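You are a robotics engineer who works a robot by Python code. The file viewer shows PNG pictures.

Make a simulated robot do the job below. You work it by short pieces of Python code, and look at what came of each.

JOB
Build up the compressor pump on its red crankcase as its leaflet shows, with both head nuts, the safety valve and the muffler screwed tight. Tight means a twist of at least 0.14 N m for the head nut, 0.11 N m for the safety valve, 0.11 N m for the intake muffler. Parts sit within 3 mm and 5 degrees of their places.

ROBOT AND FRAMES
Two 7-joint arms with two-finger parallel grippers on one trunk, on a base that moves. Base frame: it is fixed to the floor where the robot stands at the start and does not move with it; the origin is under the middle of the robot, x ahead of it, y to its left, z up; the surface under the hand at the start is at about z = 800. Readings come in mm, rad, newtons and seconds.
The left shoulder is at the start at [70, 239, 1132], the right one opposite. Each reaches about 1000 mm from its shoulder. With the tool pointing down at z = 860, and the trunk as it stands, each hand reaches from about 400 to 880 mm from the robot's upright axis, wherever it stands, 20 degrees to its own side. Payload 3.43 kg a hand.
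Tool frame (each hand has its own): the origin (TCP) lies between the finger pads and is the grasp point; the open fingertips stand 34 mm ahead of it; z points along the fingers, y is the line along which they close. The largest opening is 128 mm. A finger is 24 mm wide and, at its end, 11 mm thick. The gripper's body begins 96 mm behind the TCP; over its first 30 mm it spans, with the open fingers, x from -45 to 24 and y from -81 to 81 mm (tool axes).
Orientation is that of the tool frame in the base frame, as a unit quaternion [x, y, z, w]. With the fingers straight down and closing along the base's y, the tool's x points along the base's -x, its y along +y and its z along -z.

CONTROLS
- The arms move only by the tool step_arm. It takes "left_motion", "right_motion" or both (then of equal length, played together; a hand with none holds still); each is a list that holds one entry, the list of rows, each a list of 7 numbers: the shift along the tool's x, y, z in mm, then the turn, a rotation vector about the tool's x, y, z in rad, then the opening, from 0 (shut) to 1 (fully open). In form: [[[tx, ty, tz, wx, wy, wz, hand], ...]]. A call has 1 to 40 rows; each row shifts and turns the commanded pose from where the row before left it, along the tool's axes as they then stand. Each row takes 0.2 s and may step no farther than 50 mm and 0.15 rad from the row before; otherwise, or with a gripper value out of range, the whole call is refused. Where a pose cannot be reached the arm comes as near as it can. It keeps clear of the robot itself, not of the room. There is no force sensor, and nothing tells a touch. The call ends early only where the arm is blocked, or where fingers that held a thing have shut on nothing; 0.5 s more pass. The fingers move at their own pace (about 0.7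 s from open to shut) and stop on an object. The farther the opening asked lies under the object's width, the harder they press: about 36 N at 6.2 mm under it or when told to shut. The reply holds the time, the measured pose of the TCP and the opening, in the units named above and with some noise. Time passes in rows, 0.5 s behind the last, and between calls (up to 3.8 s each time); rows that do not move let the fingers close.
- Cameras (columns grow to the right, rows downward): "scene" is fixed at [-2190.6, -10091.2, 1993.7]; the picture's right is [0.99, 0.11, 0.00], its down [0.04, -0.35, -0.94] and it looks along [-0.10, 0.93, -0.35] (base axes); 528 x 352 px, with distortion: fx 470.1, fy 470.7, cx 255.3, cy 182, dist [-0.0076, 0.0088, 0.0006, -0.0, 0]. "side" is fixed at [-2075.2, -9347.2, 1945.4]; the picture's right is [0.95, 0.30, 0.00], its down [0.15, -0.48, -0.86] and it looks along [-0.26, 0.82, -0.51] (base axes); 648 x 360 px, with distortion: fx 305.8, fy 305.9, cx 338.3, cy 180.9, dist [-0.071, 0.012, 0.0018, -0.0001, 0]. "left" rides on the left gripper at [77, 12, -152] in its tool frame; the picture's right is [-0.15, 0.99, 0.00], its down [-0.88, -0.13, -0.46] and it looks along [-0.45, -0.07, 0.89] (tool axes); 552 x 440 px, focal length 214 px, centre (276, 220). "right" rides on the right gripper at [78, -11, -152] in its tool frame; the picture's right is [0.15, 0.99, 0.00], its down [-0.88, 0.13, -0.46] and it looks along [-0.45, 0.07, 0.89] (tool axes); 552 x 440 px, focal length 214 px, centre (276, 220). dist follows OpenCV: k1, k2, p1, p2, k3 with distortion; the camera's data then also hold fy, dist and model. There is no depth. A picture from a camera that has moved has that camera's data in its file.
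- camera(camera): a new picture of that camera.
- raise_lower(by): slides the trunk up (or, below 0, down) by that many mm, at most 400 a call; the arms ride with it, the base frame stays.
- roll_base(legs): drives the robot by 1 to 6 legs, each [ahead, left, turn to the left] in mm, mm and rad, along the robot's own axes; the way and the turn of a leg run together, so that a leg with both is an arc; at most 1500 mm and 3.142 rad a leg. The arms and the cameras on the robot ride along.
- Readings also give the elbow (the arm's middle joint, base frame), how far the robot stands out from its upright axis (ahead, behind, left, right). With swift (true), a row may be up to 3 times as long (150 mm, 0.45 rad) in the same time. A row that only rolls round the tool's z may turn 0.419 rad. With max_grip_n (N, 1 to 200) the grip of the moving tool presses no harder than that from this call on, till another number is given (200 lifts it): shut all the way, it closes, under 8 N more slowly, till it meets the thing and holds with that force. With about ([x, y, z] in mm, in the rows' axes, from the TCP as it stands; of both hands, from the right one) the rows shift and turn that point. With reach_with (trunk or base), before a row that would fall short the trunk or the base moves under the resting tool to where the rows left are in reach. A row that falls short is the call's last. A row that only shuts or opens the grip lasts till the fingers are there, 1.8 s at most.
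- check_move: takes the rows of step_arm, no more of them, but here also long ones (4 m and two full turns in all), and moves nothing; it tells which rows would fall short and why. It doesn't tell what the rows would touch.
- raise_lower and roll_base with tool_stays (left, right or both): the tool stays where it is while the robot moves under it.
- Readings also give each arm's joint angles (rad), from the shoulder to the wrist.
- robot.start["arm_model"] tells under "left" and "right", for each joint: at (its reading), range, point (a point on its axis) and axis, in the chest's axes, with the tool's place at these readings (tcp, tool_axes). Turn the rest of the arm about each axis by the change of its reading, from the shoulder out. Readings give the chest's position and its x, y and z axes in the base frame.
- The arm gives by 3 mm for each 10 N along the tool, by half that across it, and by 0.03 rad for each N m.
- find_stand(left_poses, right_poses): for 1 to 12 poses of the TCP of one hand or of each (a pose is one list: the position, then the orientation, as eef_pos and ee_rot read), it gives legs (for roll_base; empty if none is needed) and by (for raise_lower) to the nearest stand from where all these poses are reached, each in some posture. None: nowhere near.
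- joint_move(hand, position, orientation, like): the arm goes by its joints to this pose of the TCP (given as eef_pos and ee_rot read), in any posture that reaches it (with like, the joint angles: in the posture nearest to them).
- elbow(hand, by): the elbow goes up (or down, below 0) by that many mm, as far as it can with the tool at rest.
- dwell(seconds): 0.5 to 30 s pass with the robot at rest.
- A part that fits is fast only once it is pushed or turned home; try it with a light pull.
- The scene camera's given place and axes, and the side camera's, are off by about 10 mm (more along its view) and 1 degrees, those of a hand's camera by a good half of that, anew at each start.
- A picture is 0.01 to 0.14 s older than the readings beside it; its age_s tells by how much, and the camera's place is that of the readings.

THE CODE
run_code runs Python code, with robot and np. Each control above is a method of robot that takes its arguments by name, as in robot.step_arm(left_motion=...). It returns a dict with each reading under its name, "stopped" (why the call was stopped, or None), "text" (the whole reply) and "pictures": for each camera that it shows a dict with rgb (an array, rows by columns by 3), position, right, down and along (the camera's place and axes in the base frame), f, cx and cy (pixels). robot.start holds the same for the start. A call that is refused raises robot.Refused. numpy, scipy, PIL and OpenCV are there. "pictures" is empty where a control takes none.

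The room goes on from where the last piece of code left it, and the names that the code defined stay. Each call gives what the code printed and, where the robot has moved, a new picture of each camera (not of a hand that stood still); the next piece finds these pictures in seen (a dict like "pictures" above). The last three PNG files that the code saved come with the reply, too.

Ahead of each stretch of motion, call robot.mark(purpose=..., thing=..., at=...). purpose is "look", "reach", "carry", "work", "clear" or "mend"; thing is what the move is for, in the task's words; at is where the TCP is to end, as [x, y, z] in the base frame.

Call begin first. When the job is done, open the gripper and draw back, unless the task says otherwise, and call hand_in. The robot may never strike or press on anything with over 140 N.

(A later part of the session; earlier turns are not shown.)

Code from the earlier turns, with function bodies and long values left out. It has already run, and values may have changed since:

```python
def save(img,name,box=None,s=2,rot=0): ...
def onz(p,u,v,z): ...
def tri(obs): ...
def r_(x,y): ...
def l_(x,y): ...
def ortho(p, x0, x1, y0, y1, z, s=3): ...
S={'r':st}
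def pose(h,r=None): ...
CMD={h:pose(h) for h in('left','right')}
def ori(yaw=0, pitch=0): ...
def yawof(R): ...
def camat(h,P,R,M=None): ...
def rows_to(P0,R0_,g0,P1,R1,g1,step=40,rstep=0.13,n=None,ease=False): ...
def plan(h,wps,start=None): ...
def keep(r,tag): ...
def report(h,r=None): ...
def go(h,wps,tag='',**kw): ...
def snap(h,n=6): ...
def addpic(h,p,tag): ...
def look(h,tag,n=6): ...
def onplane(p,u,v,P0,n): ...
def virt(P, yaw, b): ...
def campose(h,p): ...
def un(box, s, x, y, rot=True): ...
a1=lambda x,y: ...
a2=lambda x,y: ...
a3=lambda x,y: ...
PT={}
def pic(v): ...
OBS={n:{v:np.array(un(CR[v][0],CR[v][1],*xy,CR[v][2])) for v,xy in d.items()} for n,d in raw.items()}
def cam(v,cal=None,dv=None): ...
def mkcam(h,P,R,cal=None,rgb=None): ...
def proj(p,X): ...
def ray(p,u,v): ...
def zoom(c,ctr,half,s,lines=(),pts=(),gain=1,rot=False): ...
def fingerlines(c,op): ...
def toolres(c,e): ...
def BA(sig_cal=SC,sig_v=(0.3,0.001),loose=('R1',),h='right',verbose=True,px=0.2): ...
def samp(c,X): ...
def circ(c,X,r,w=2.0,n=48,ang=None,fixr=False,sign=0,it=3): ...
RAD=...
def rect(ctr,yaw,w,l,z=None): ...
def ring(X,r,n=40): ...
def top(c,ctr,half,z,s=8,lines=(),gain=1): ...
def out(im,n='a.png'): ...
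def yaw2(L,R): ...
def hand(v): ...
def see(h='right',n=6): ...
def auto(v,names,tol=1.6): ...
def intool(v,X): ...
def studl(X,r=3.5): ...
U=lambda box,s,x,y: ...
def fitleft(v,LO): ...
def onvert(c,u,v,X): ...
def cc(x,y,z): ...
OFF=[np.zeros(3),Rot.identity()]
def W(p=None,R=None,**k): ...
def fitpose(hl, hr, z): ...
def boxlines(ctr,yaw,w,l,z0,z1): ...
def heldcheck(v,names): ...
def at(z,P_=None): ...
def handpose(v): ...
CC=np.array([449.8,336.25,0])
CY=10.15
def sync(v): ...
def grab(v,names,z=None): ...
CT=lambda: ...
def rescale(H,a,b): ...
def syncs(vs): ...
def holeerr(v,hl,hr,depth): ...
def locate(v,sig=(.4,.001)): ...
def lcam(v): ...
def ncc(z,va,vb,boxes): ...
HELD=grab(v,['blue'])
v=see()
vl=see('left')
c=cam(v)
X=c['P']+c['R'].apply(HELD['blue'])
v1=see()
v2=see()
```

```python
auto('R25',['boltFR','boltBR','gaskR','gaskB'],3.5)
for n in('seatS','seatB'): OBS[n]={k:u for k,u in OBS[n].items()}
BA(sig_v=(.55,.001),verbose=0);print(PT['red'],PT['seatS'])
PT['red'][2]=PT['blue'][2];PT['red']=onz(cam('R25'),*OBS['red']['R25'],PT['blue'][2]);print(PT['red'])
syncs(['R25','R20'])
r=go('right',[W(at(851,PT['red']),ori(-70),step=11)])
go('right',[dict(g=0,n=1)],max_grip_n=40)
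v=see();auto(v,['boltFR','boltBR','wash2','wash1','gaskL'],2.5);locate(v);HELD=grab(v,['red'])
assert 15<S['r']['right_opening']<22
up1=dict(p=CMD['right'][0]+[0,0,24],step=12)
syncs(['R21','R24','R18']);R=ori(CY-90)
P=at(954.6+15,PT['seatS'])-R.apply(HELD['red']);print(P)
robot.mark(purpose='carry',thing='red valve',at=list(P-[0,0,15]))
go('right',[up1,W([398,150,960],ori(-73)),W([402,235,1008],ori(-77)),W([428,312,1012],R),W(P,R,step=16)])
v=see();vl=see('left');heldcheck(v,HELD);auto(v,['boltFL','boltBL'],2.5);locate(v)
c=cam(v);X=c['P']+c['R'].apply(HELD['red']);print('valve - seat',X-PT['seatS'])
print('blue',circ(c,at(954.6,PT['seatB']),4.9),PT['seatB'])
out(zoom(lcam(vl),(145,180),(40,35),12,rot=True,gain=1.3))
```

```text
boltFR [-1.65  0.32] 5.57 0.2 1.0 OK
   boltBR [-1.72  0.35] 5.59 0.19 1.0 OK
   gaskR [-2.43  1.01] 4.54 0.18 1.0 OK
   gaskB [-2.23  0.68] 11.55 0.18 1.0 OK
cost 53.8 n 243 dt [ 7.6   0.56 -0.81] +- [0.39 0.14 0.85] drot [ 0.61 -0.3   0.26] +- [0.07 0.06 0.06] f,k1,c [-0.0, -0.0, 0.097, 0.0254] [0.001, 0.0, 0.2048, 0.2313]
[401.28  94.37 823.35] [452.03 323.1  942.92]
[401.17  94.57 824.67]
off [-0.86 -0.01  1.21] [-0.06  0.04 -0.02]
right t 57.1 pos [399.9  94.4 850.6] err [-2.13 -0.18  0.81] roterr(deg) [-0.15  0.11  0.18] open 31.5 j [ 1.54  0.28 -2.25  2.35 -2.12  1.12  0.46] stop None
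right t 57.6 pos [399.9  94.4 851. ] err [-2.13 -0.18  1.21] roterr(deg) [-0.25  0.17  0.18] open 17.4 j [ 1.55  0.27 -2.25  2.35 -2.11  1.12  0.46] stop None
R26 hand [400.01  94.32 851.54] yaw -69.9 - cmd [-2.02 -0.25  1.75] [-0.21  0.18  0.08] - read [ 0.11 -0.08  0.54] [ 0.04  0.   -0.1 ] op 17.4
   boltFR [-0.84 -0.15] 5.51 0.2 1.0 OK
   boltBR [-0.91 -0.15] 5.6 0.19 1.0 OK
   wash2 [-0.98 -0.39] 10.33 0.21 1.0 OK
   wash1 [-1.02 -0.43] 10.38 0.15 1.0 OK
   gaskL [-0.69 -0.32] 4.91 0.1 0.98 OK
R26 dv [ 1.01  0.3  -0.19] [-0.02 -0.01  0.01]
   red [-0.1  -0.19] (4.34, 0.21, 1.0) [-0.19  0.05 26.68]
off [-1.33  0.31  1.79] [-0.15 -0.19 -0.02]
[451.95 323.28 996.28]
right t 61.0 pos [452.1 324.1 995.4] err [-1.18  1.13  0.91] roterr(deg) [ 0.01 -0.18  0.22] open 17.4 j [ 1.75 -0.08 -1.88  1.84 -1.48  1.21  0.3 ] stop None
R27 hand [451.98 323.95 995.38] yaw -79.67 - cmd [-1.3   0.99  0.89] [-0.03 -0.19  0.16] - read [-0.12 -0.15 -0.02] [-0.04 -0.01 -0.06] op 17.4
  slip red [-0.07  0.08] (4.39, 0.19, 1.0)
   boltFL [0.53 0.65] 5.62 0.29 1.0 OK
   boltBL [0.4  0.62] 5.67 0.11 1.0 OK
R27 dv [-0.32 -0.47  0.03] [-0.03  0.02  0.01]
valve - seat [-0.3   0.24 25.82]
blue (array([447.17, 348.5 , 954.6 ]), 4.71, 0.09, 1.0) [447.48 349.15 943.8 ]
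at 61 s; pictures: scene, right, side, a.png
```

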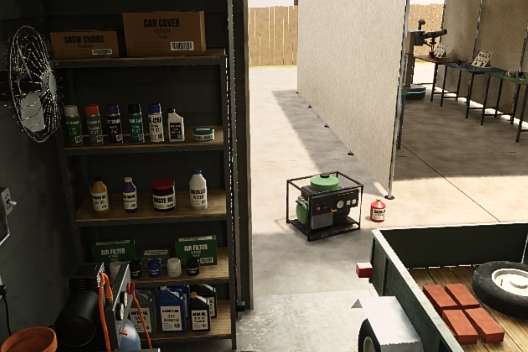

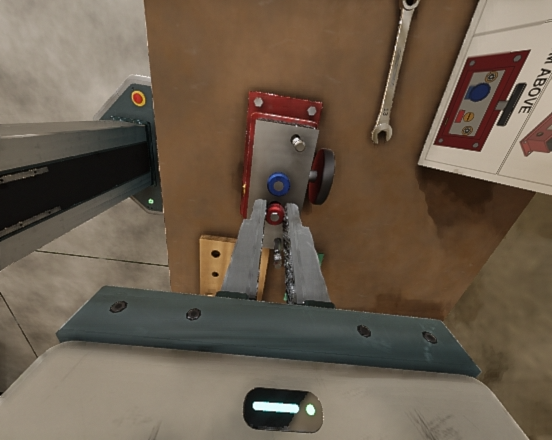

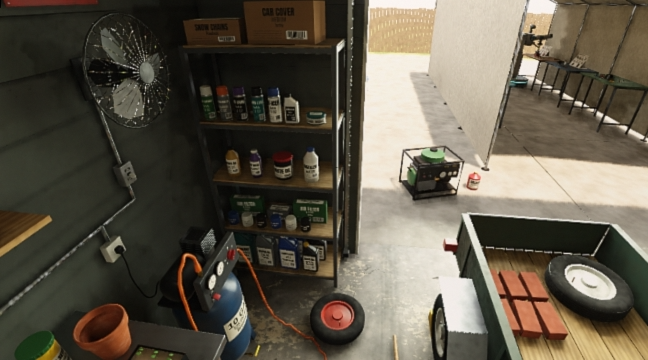

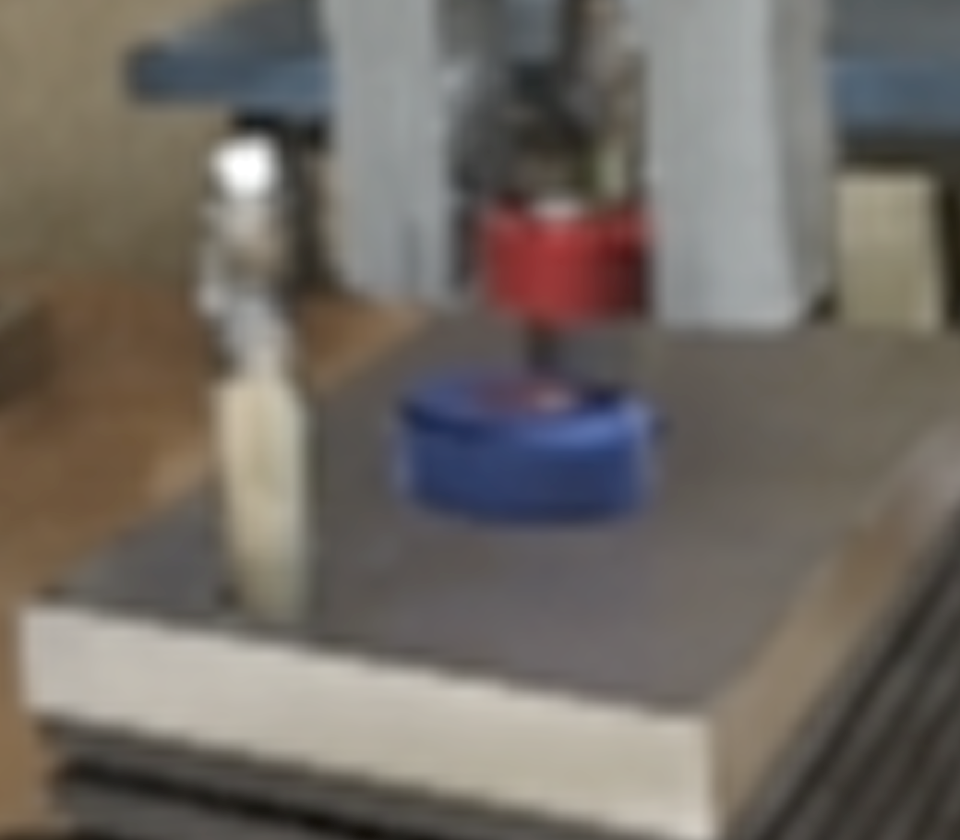

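```python
P=P+[0.1,-0.4,0]
r=go('right',[W(at(985),step=6),W(at(974),step=4)])
v=see();vl=see('left');heldcheck(v,HELD);auto(v,['boltFL','boltBL'],2.5);locate(v)
c=cam(v);X=c['P']+c['R'].apply(HELD['red']);print('valve',X,X-PT['seatS'])
out(zoom(lcam(vl),(145,180),(40,35),12,rot=True,gain=1.3))
```

```text
right t 62.2 pos [451.7 324.2 980.4] err [-1.68  1.63  8.19] roterr(deg) [ 0.2  -0.49  0.22] open 17.4 j [ 1.72 -0.08 -1.9   1.83 -1.51  1.2   0.31] stop None
R28 hand [451.49 323.95 981.19] yaw -79.67 - cmd [-1.89  1.39  8.98] [ 0.16 -0.39  0.15] - read [-0.21 -0.25  0.79] [-0.04  0.1  -0.06] op 17.4
  slip red [-0.03  0.05] (4.35, 0.19, 1.0)
   boltFL [0.24 0.89] 5.72 0.19 1.0 OK
   boltBL [0.52 0.83] 5.51 0.28 1.0 OK
R28 dv [-0.25 -0.65 -0.13] [-0.04  0.02  0.02]
valve [451.4  323.25 954.38] [-0.63  0.15 11.47]
at 62 s; pictures: scene, right, side, a.png
```

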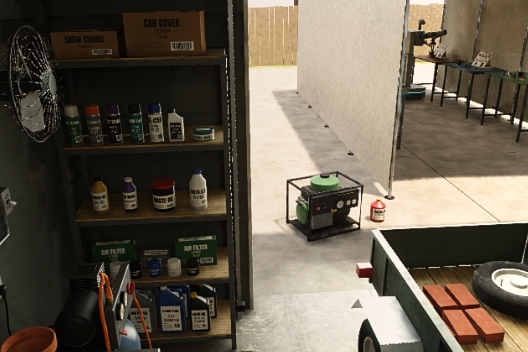

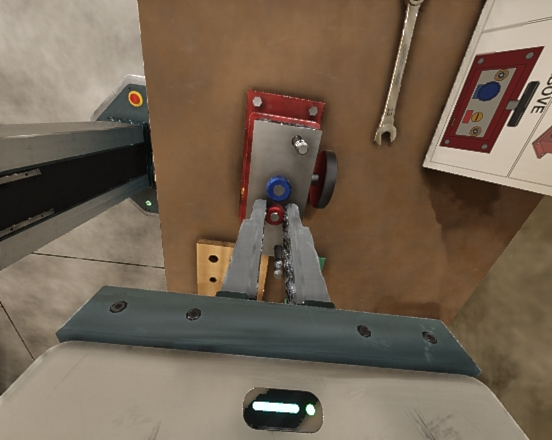

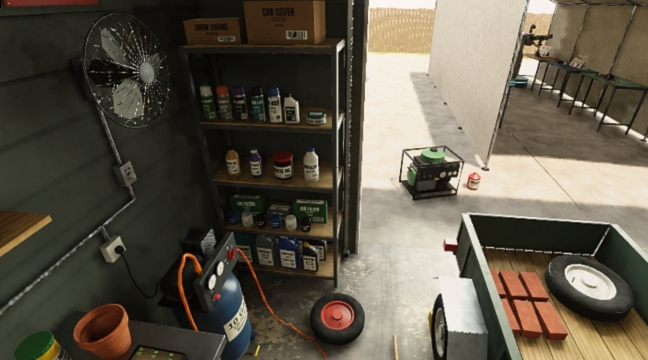

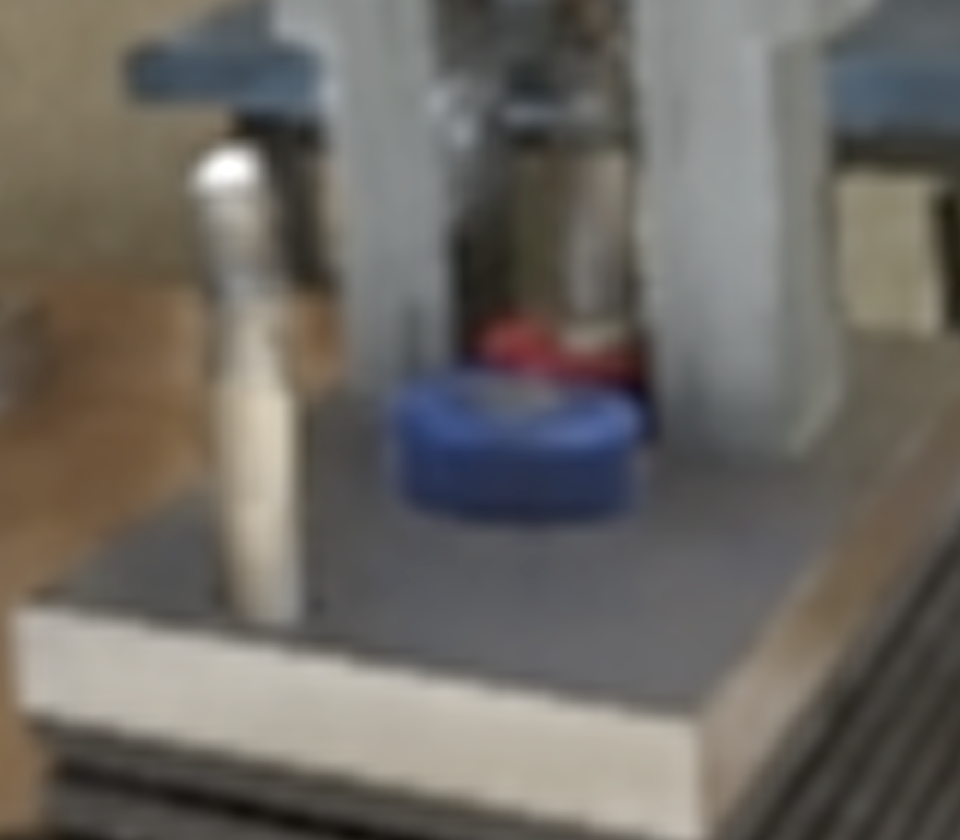

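```python
robot.mark(purpose='clear',thing='red valve',at=[458,322,1034])
go('right',[W(at(981),n=1),dict(g=.25,n=1),W([454,323,1010],g=.3,step=30),W([460,320,1034],g=.42)])
v1=see();vl=see('left')
gyaw=yaw2(PT['gaskL'],PT['gaskR']);gc=(PT['gaskL']+PT['gaskR'])/2-8.9*np.array([np.cos(np.radians(gyaw)),np.sin(np.radians(gyaw)),0]);print(gyaw,gc)
robot.mark(purpose='reach',thing='gasket',at=list(at(844,gc)))
go('right',[W([535,255,1025],g=.56),W([567,155,925]),W(at(872,gc),ori(gyaw-90),step=30)])
v2=see()
auto(v1,['boltFL','boltBL'],2.5);locate(v1)
auto(v2,['gaskL','gaskR','gaskB','wash1','wash2','boltFR','boltBR'],2.5);locate(v2)
out(top(cam(v1),CC,(50,90),943.8,6,[ring(at(954.5,PT['seatB']),5),ring(at(954.5,PT['seatS']),4.3)],1.3),'a.png')
out(top(cam(v2),gc,(60,90),gc[2],6,[rect(gc,gyaw,56,129)],1.3),'b.png')
out(zoom(lcam(vl),(145,180),(40,35),12,rot=True,gain=1.3),'c.png')
```

```text
right t 63.9 pos [ 460.3  320.2 1033.9] err [-1.03  0.51  1.69] roterr(deg) [-0.08 -0.11  0.13] open 54.4 j [ 1.81 -0.05 -1.83  1.84 -1.41  1.24  0.26] stop None
R29 hand [ 459.83  319.88 1033.35] yaw -79.63 - cmd [-1.5   0.19  1.14] [-0.03 -0.16  0.2 ] - read [-0.47 -0.32 -0.55] [ 0.05 -0.05  0.07] op 54.4
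10.067318161681982 [570.87 139.83 814.06]
right t 66.3 pos [569.8 139.9 869.2] err [-2.4   0.39 -1.01] roterr(deg) [-0.24 -0.12  0.46] open 71.0 j [ 1.59  0.34 -2.09  1.9  -1.73  1.07  0.01] stop None
R30 hand [569.78 139.31 870.62] yaw -79.57 - cmd [-2.42 -0.2   0.41] [-0.26 -0.14  0.34] - read [-0.02 -0.59  1.42] [-0.03 -0.02 -0.12] op 71.0
   boltFL [ 0.67 -0.12] 5.69 0.2 1.0 OK
   boltBL [ 0.51 -0.18] 5.66 0.22 1.0 OK
R29 dv [-0.38  0.11  0.05] [0.01 0.03 0.01]
   gaskL [-1.05 -0.23] 4.63 0.1 1.0 OK
   gaskR [-1.38  0.33] 4.25 0.25 0.96 OK
   gaskB [-0.93 -0.57] 11.91 0.18 1.0 OK
   wash1 [-1.41 -1.02] 9.97 0.11 1.0 OK
   wash2 [-1.63 -0.98] 10.03 0.19 0.98 OK
   boltFR [-0.85 -0.67] 5.65 0.19 1.0 OK
   boltBR [-0.95 -0.52] 5.55 0.11 1.0 OK
R30 dv [1.   0.47 0.15] [ 0.07 -0.07 -0.02]
at 66 s; pictures: scene, right, side, a.png, b.png, c.png
```

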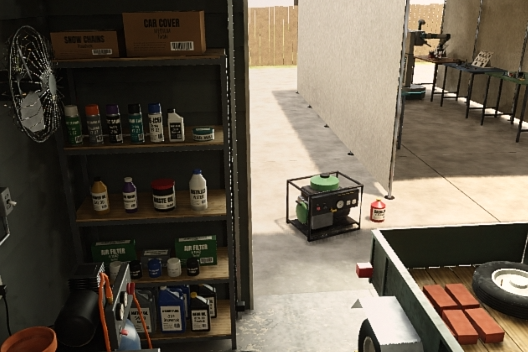

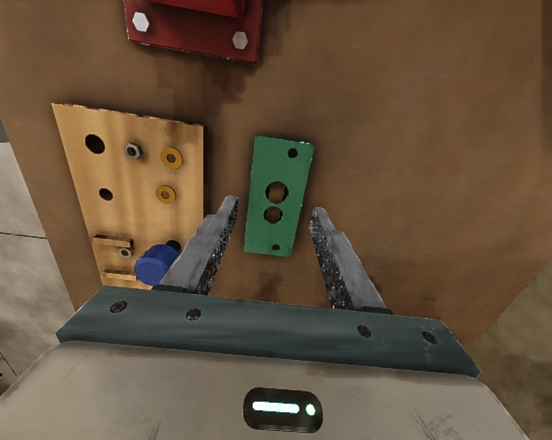

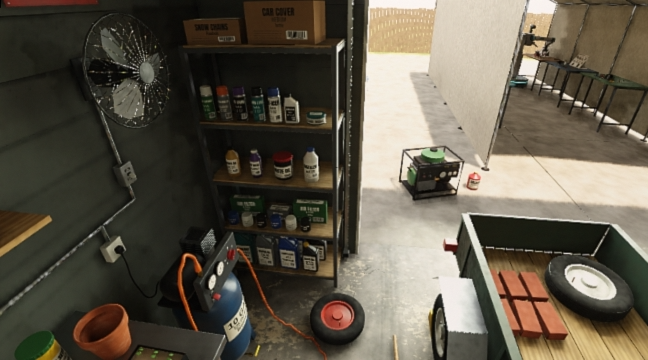

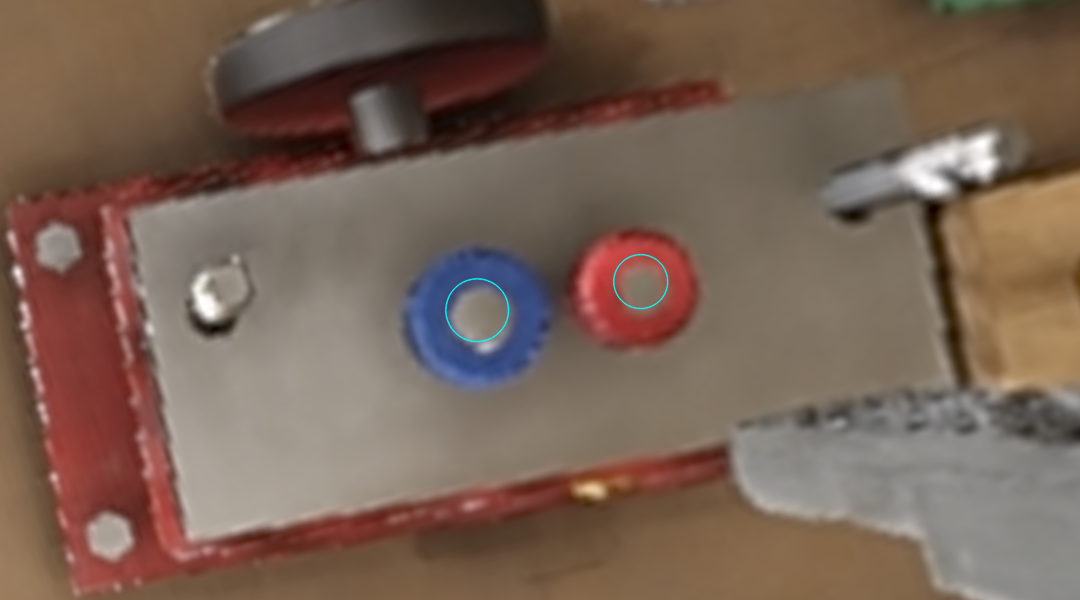

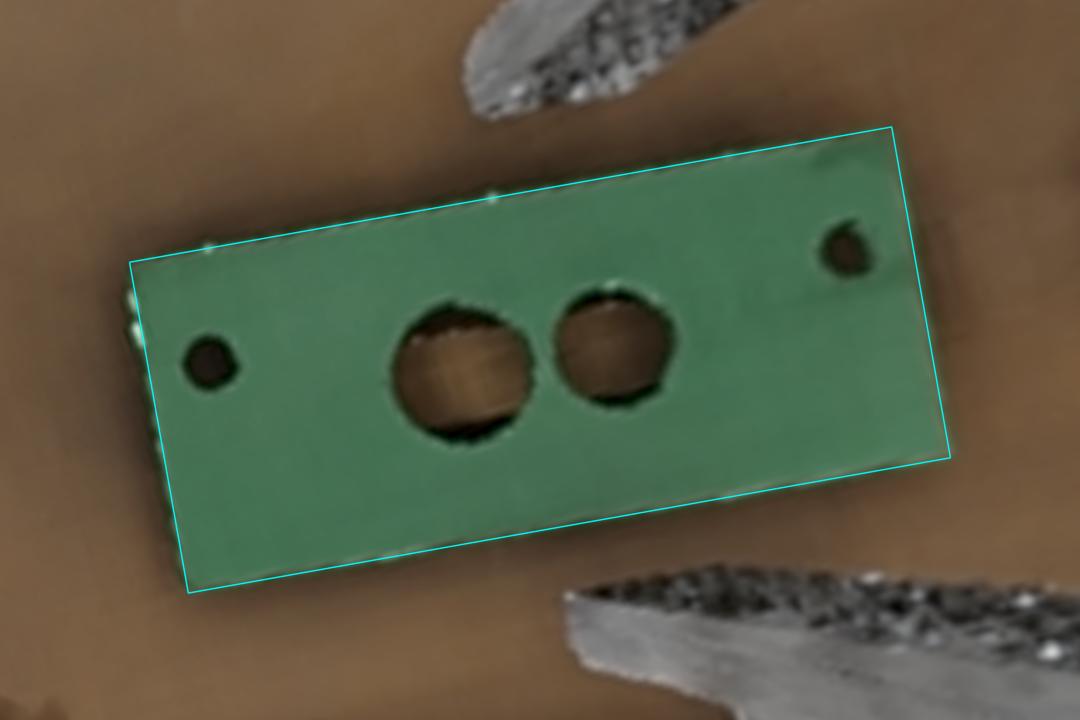

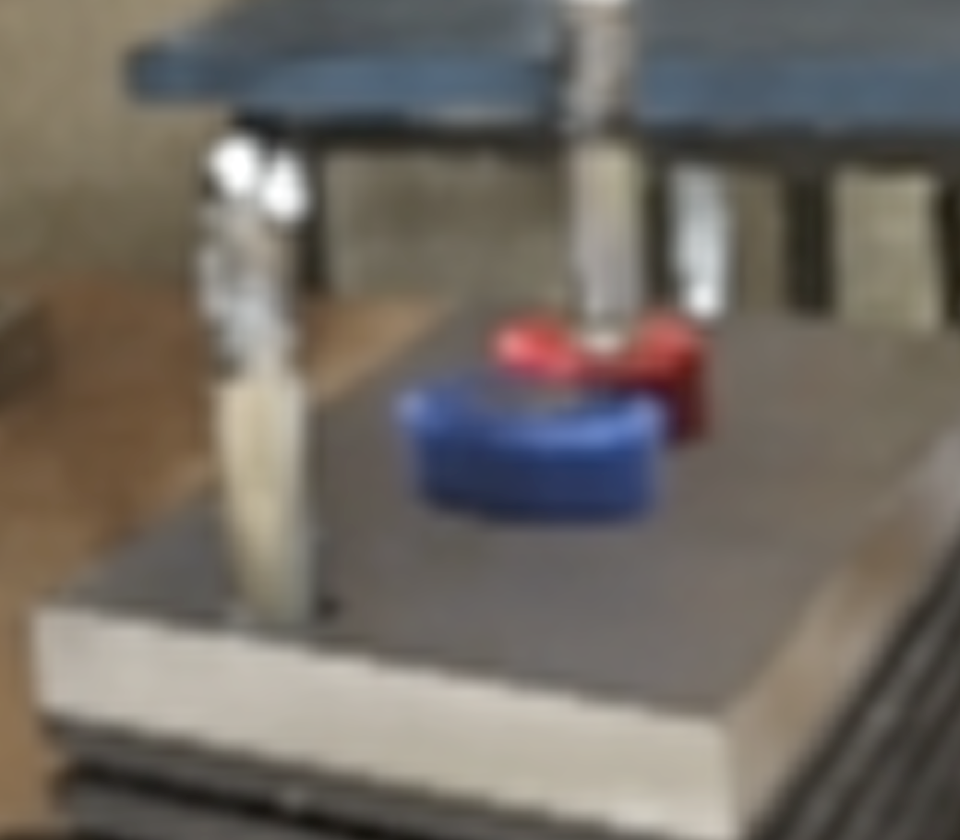

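```python
sync('R30')
r=go('right',[W(at(843.5,gc),ori(gyaw-90),g=.52,step=14)])
go('right',[dict(g=0,n=1)],max_grip_n=22)
v=see();auto(v,['boltFR','boltBR','wash2','wash1'],2.5);locate(v)
RAD['gaskB']=11.9
HELD=grab(v,['gaskL','gaskR','gaskB']);HELD=rescale(HELD,'gaskL','gaskR')
out(top(cam(v),gc,(60,90),gc[2],6,[rect(gc,gyaw,56,129)],1.3),'c.png')
assert 50<S['r']['right_opening']<58
up1=dict(p=CMD['right'][0]+[0,0,25],step=25)
syncs(['R21','R27','R29','R18','R16'])
P,R=fitpose(HELD['gaskL'],HELD['gaskR'],988.1+2+6);print(P,yawof(R))
robot.mark(purpose='carry',thing='gasket',at=list(at(978)))
go('right',[up1,W([562,170,950]),W([530,262,1040],R),W(P+[12,-10,7],R,step=32),W(P,R,n=1)])
v=see();vl=see('left');heldcheck(v,HELD);auto(v,['boltFL','boltBL'],2.5);locate(v);holeerr(v,HELD['gaskL'],HELD['gaskR'],2)
zt=cam(v)['P'][2]-HELD['gaskB'][2]
out(zoom(lcam(vl),(150,205),(60,45),8,[rect(CC,CY,56,129,zt)],rot=True,gain=1.3))
out(top(cam(v),CC,(50,90),988.1,6,[ring(cc(8.9,53.88,988.1),3.5),ring(cc(8.9,-53.88,988.1),3.5)],1.3),'b.png')
```

```text
right t 67.2 pos [570.9 140.1 842.3] err [-1.4   0.55 -0.64] roterr(deg) [-0.28 -0.14  0.23] open 66.1 j [ 1.54  0.33 -2.11  1.86 -1.77  1.06  0.02] stop None
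right t 68.1 pos [571.  139.6 842.6] err [-1.3   0.05 -0.34] roterr(deg) [-0.04 -0.04  0.07] open 55.6 j [ 1.54  0.34 -2.11  1.86 -1.77  1.05  0.01] stop None
R31 hand [571.31 139.9  843.33] yaw -80.2 - cmd [-0.99  0.35  0.39] [-0.02 -0.01  0.05] - read [0.31 0.3  0.73] [ 0.03  0.03 -0.02] op 55.6
   boltBR [0.39 0.45] 5.55 0.19 1.0 OK
   wash2 [-0.37  0.34] 10.03 0.11 0.94 OK
   wash1 [-0.22  0.23] 9.94 0.1 0.92 OK
R31 dv [-0.02 -0.21 -0.32] [ 0.03 -0.02  0.14]
   gaskL [0.21 0.13] (4.64, 0.09, 1.0) [54.18  8.69 29.15]
   gaskR [0.39 0.64] (4.76, 0.09, 1.0) [-53.29   9.21  28.72]
   gaskB [0.33 0.18] (11.77, 0.12, 1.0) [13.34 -0.09 29.22]
k 1.0026 {'gaskL': array([54.1 ,  8.74, 29.63]), 'gaskR': array([-53.65,   9.26,  29.19]), 'gaskB': array([13.15, -0.07, 29.69])}
off [-1.62  0.45  1.7 ] [-0.09 -0.19  0.07]
[ 449.75  335.94 1025.51] -80.1261654906012
right t 71.1 pos [ 450.1  335.  1025.5] err [-1.27 -0.49  1.7 ] roterr(deg) [-0.1   0.04  0.01] open 55.6 j [ 1.79 -0.09 -1.84  1.81 -1.42  1.24  0.29] stop None
R32 hand [ 450.37  335.22 1025.36] yaw -80.18 - cmd [-1.   -0.27  1.56] [-0.12  0.06  0.02] - read [ 0.27  0.22 -0.14] [-0.02  0.03  0.01] op 55.6
  slip gaskL [-0.02  0.04] (4.63, 0.1, 1.0)
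  slip gaskR [-0.32  0.83] (4.42, 0.22, 0.94)
  slip gaskB [-0.01  0.22] (11.65, 0.2, 1.0)
   boltFL [-0.19  0.15] 5.7 0.1 1.0 OK
   boltBL [-0.26  0.09] 5.67 0.2 1.0 OK
R32 dv [ 0.15 -0.09  0.03] [-0.01 -0.01 -0.  ]
holes vs studs [array([ 0.69, -0.83,  5.85]), array([ 0.6 , -0.84,  5.84])] tilt [-0.24 -0.03]
at 71 s; pictures: scene, right, side, c.png, a.png, b.png
```

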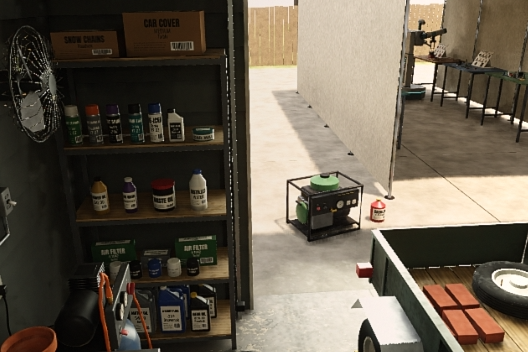

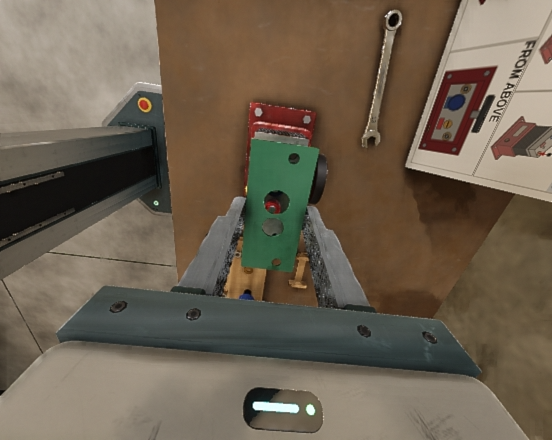

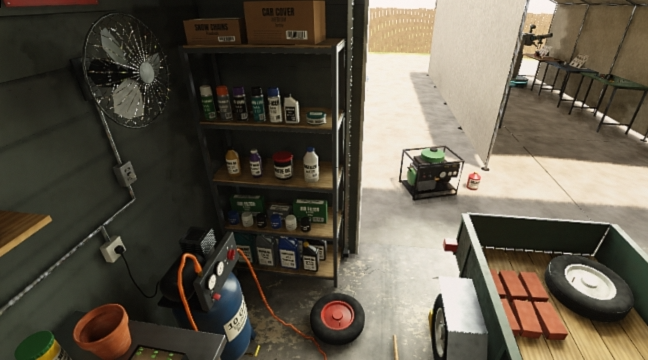

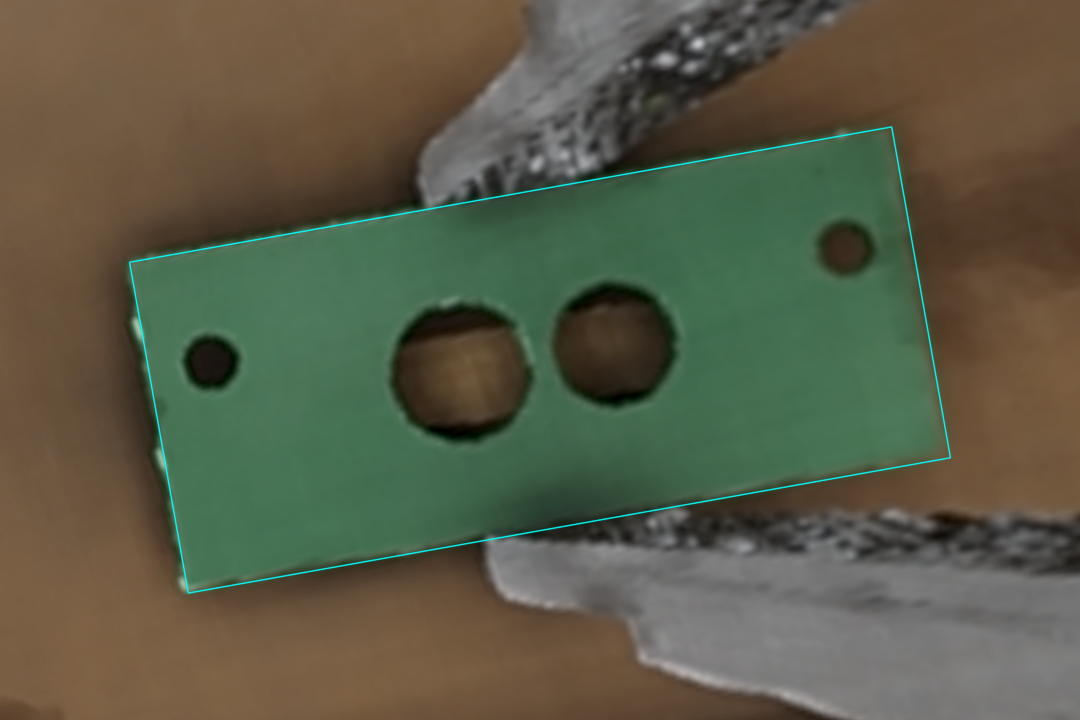

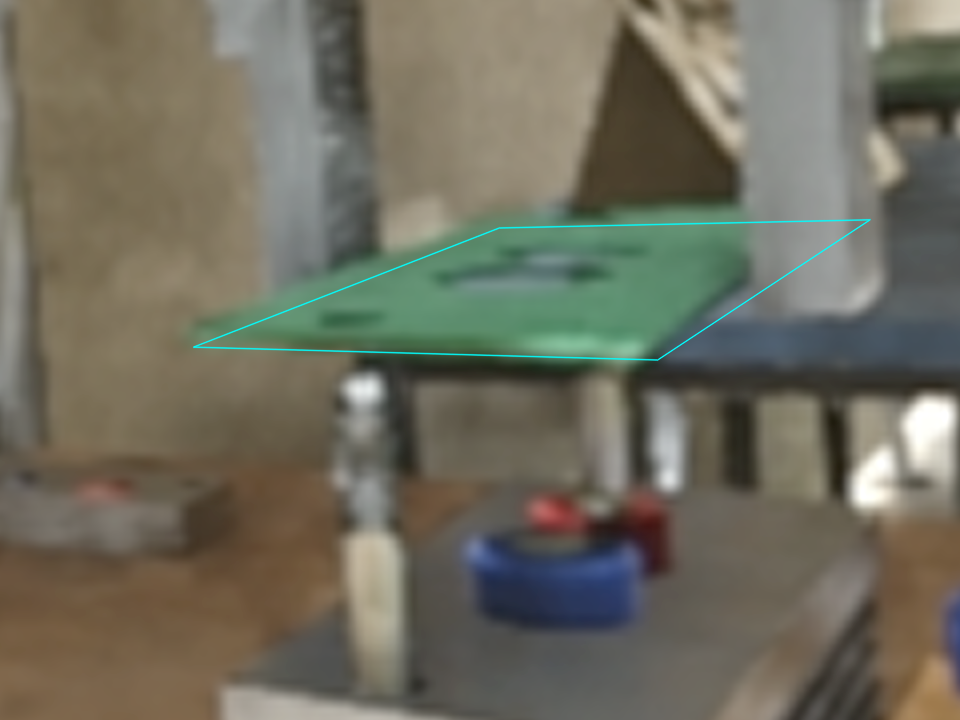

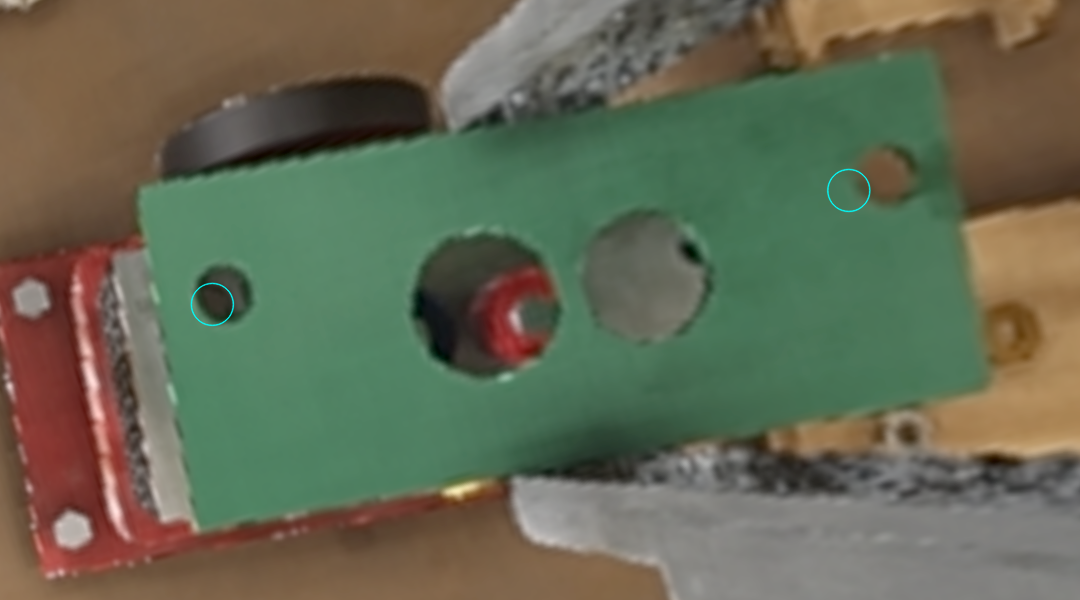

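```python
P=P+[-.35,.25,0]
r=go('right',[W(at(1021.5),R,n=1),W(at(1015),n=2)])
v=see();heldcheck(v,['gaskB']);auto(v,['boltFL','boltBL'],2.5);locate(v);holeerr(v,HELD['gaskL'],HELD['gaskR'],2)
vl=see('left')
out(zoom(lcam(vl),(150,205),(60,45),8,rot=True,gain=1.3))
out(top(cam(v),CC,(50,90),988.1,6,[ring(cc(8.9,53.88,988.1),3.5),ring(cc(8.9,-53.88,988.1),3.5)],1.3),'b.png')
```

```text
right t 72.0 pos [ 450.2  336.4 1012.7] err [-0.82  0.66 -0.6 ] roterr(deg) [-0.1   0.04  0.17] open 55.6 j [ 1.78 -0.1  -1.85  1.81 -1.44  1.23  0.29] stop None
R33 hand [ 449.9   336.41 1013.87] yaw -80.05 - cmd [-1.12  0.67  0.57] [-0.08  0.09  0.15] - read [-0.3   0.01  1.17] [ 0.02  0.06 -0.02] op 55.6
  slip gaskB [-0.04  0.16] (11.64, 0.19, 1.0)
   boltFL [0.16 0.41] 5.74 0.11 1.0 OK
   boltBL [0.03 0.43] 5.71 0.19 1.0 OK
R33 dv [-0.06 -0.3   0.04] [-0.02  0.    0.  ]
holes vs studs [array([-0.15,  0.15, -5.61]), array([-0.  ,  0.19, -5.68])] tilt [-0.28 -0.01]
at 72 s; pictures: scene, right, side, a.png, b.png
```

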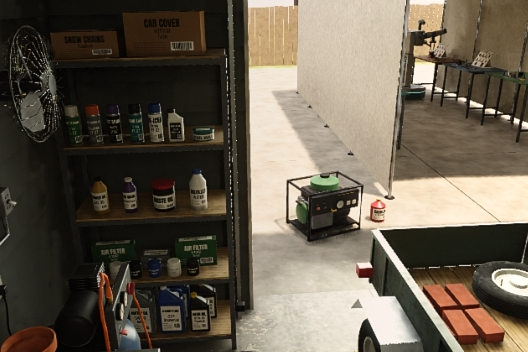

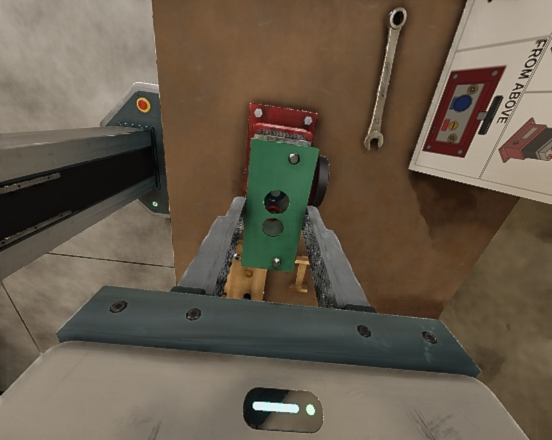

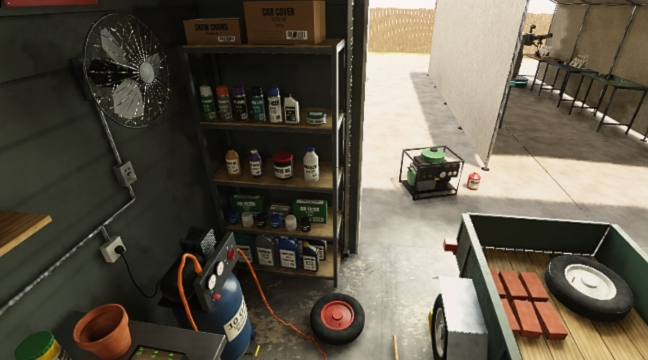

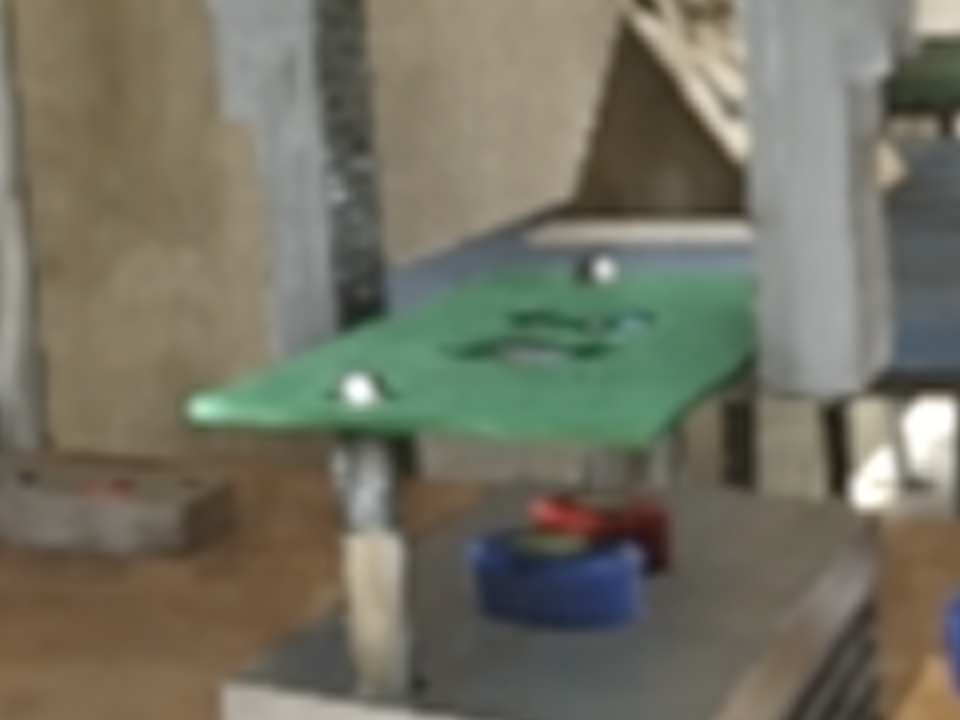

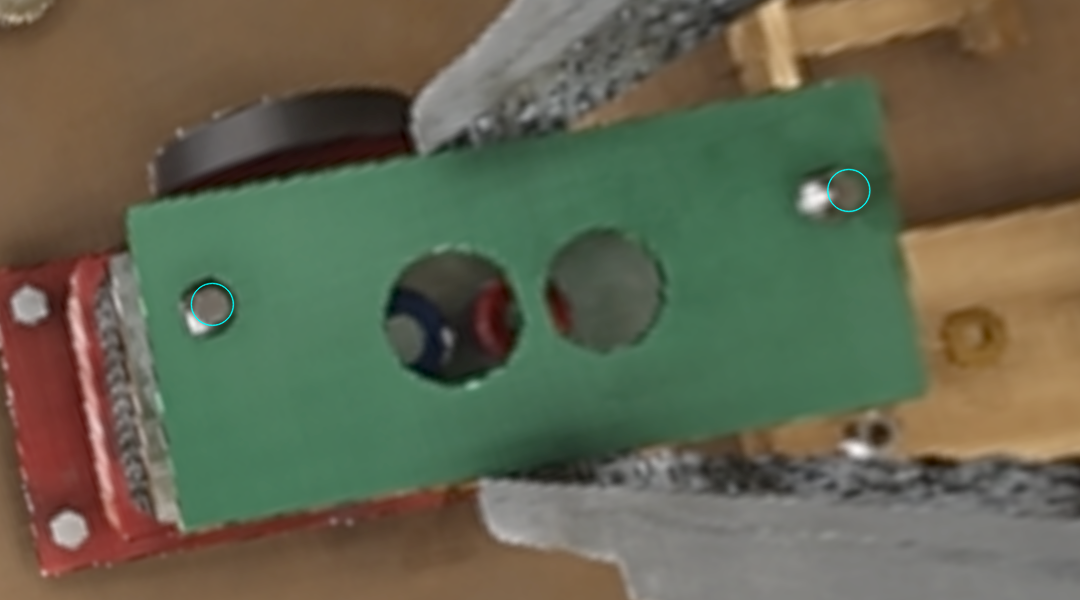

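```python
P=P+[-.4,0,0];OFF[0][2]=1.1
r=go('right',[W(at(990),step=13),W(at(978.5),step=4)])
v=see();heldcheck(v,['gaskB']);auto(v,['boltFL','boltBL'],2.5);locate(v);holeerr(v,HELD['gaskL'],HELD['gaskR'],2)
vl=see('left')
out(zoom(lcam(vl),(145,175),(50,40),10,rot=True,gain=1.3))
out(top(cam(v),CC,(50,90),949,6,[rect(CC,CY,56,129,cam(v)['P'][2]-29.5)],1.3),'b.png')
```

```text
right t 73.3 pos [447.9 336.8 979. ] err [-2.72  1.06  1.6 ] roterr(deg) [ 0.   -0.2   0.17] open 55.6 j [ 1.73 -0.11 -1.9   1.8  -1.5   1.2   0.31] stop None
R34 hand [447.4  336.14 979.83] yaw -80.2 - cmd [-3.22  0.41  2.43] [-0.01 -0.14 -0.01] - read [-0.5  -0.66  0.83] [-0.01  0.06 -0.18] op 55.6
  slip gaskB [0.17 0.2 ] (11.66, 0.25, 0.88)
   boltFL [-0.8  0.1] 5.72 0.19 1.0 OK
   boltBL [-1.05  0.22] 5.7 0.11 1.0 OK
R34 dv [ 0.67 -0.14  0.11] [-0.   -0.04 -0.03]
holes vs studs [array([ -1.59,   0.1 , -39.5 ]), array([ -1.78,   0.08, -39.64])] tilt [-0.01  0.07]
at 73 s; pictures: scene, right, side, a.png, b.png
```

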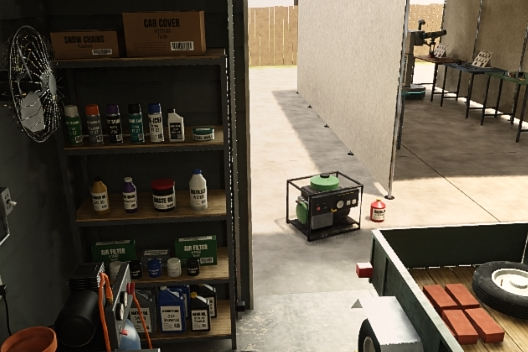

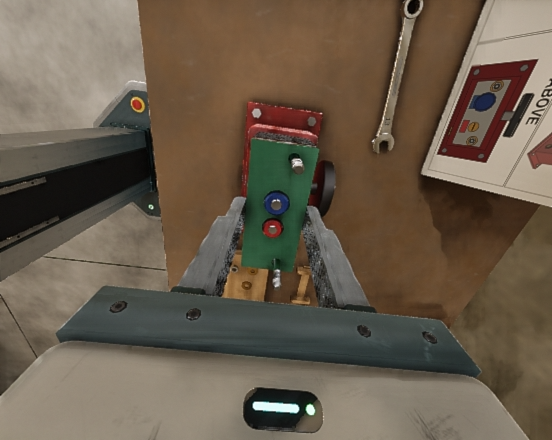

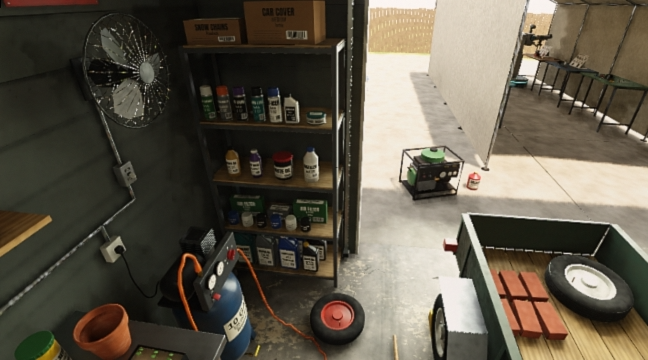

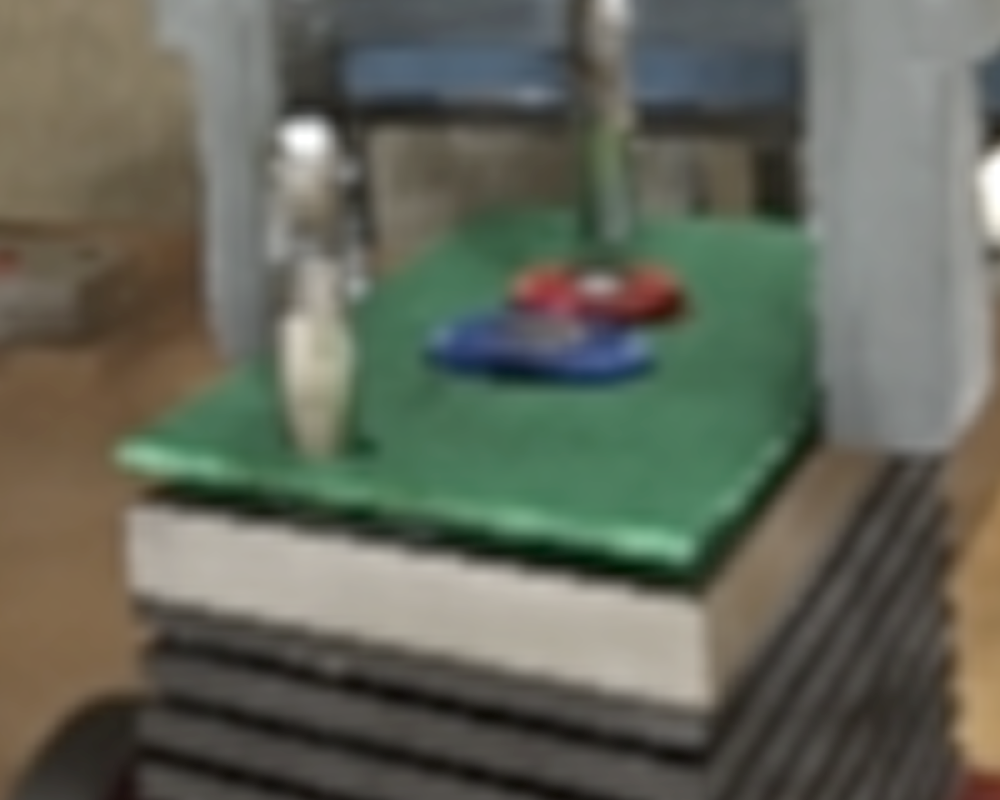

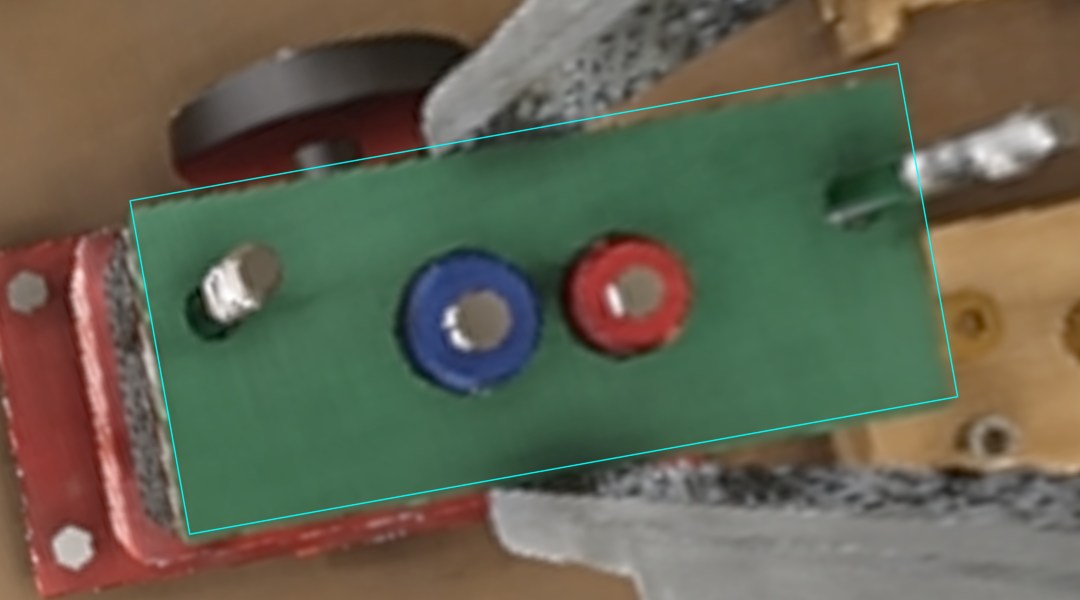

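```python
OBS['headR']=dict(R13=np.array([142,177.]),R14=np.array([107.5,192.]));OBS['headO']=dict(R13=np.array([148,203.5]),R14=np.array([118,226.]));OBS['headI']=dict(R13=np.array([144,240.]),R14=np.array([116,268.]))
c=cam('R13')
for z in (820,823,826,829):
    a=circ(c,onz(c,142,177,z),4.4);b=circ(c,onz(c,134.5,257,z),4.4);print(z,a,b,np.linalg.norm(a[0]-b[0]))
for n in('headR','headO','headI'): print(n,tri([(cam(v),*u) for v,u in OBS[n].items()]))
k=107.75/np.linalg.norm(a[0]-b[0]);PT['headR']=c['position']+(a[0]-c['position'])*k;PT['headL']=c['position']+(b[0]-c['position'])*k
hyaw=yaw2(PT['headL'],PT['headR']);hc=(PT['headL']+PT['headR'])/2-8.9*np.array([np.cos(np.radians(hyaw)),np.sin(np.radians(hyaw)),0]);print(hyaw,hc)
for n in('headO','headI'): Y=circ(c,onz(c,*OBS[n]['R13'],hc[2]),5.3);PT[n]=Y[0];RAD[n]=Y[1];print(n,Y)
RAD.update(headL=4.4,headR=4.4)
for n in('headR','headO','headI','headL'): OBS[n]=dict(R13=proj(c,PT[n])[0])
robot.mark(purpose='clear',thing='gasket',at=[456,332,1034])
go('right',[W(at(976.5)+[.8,0,0],n=1),dict(g=0.55,n=1),dict(n=1),W([456,332,1034],step=30)])
v1=see();vl=see('left');auto(v1,['boltFL','boltBL'],2.5);locate(v1)
out(zoom(lcam(vl),(145,175),(50,40),10,rot=True,gain=1.3))
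wp=[W([570,250,1030],ori(-105),g=.62),W([785,20,950],ori(hyaw-85),rstep=.14),W(at(900,hc),ori(hyaw-90),step=30)]
print(robot.check_move(right_motion=[plan('right',wp+[W(at(840,hc))])[0]])['text'])
```

```text
820 (array([811.64, -65.13, 820.  ]), 4.7, 0.1, 1.0) (array([919.97, -45.84, 820.  ]), 4.53, 0.11, 1.0) 110.03236162518404
823 (array([809.98, -63.89, 823.  ]), 4.63, 0.09, 1.0) (array([916.85, -44.87, 823.  ]), 4.47, 0.11, 1.0) 108.54917291696988
826 (array([808.33, -62.68, 826.  ]), 4.57, 0.1, 1.0) (array([913.74, -43.9 , 826.  ]), 4.4, 0.1, 1.0) 107.06612899750728
829 (array([806.68, -61.43, 829.  ]), 4.51, 0.09, 1.0) (array([910.63, -42.94, 829.  ]), 4.34, 0.1, 1.0) 105.58193448496736
headR (array([810.76, -63.93, 822.37]), [0.5, 0.5])
headO (array([836.24, -48.98, 824.58]), [0.2, 0.2])
headI (array([888.5 , -41.34, 821.11]), [0.2, 0.2])
-79.91017563860281 [860.58 -45.03 824.61]
headO (array([835.98, -49.42, 824.61]), 5.21, 0.09, 1.0)
headI (array([885.07, -40.61, 824.61]), 5.13, 0.01, 1.0)
right t 75.2 pos [ 455.1  332.7 1032.8] err [-2.52  1.15 -0.1 ] roterr(deg) [-0.08 -0.13  0.17] open 70.7 j [ 1.8  -0.08 -1.82  1.81 -1.41  1.25  0.27] stop None
R35 hand [ 455.31  332.56 1033.44] yaw -80.13 - cmd [-2.31  1.01  0.54] [-0.17 -0.08  0.06] - read [ 0.21 -0.14  0.64] [-0.08  0.04 -0.11] op 70.7
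   boltFL [-0.36  0.1 ] 5.74 0.2 1.0 OK
   boltBL [-0.37  0.17] 5.62 0.22 1.0 OK
R35 dv [ 0.23 -0.1   0.  ] [-0.01 -0.02 -0.01]
every row is in reach
at 75 s; pictures: scene, right, side, a.png
```

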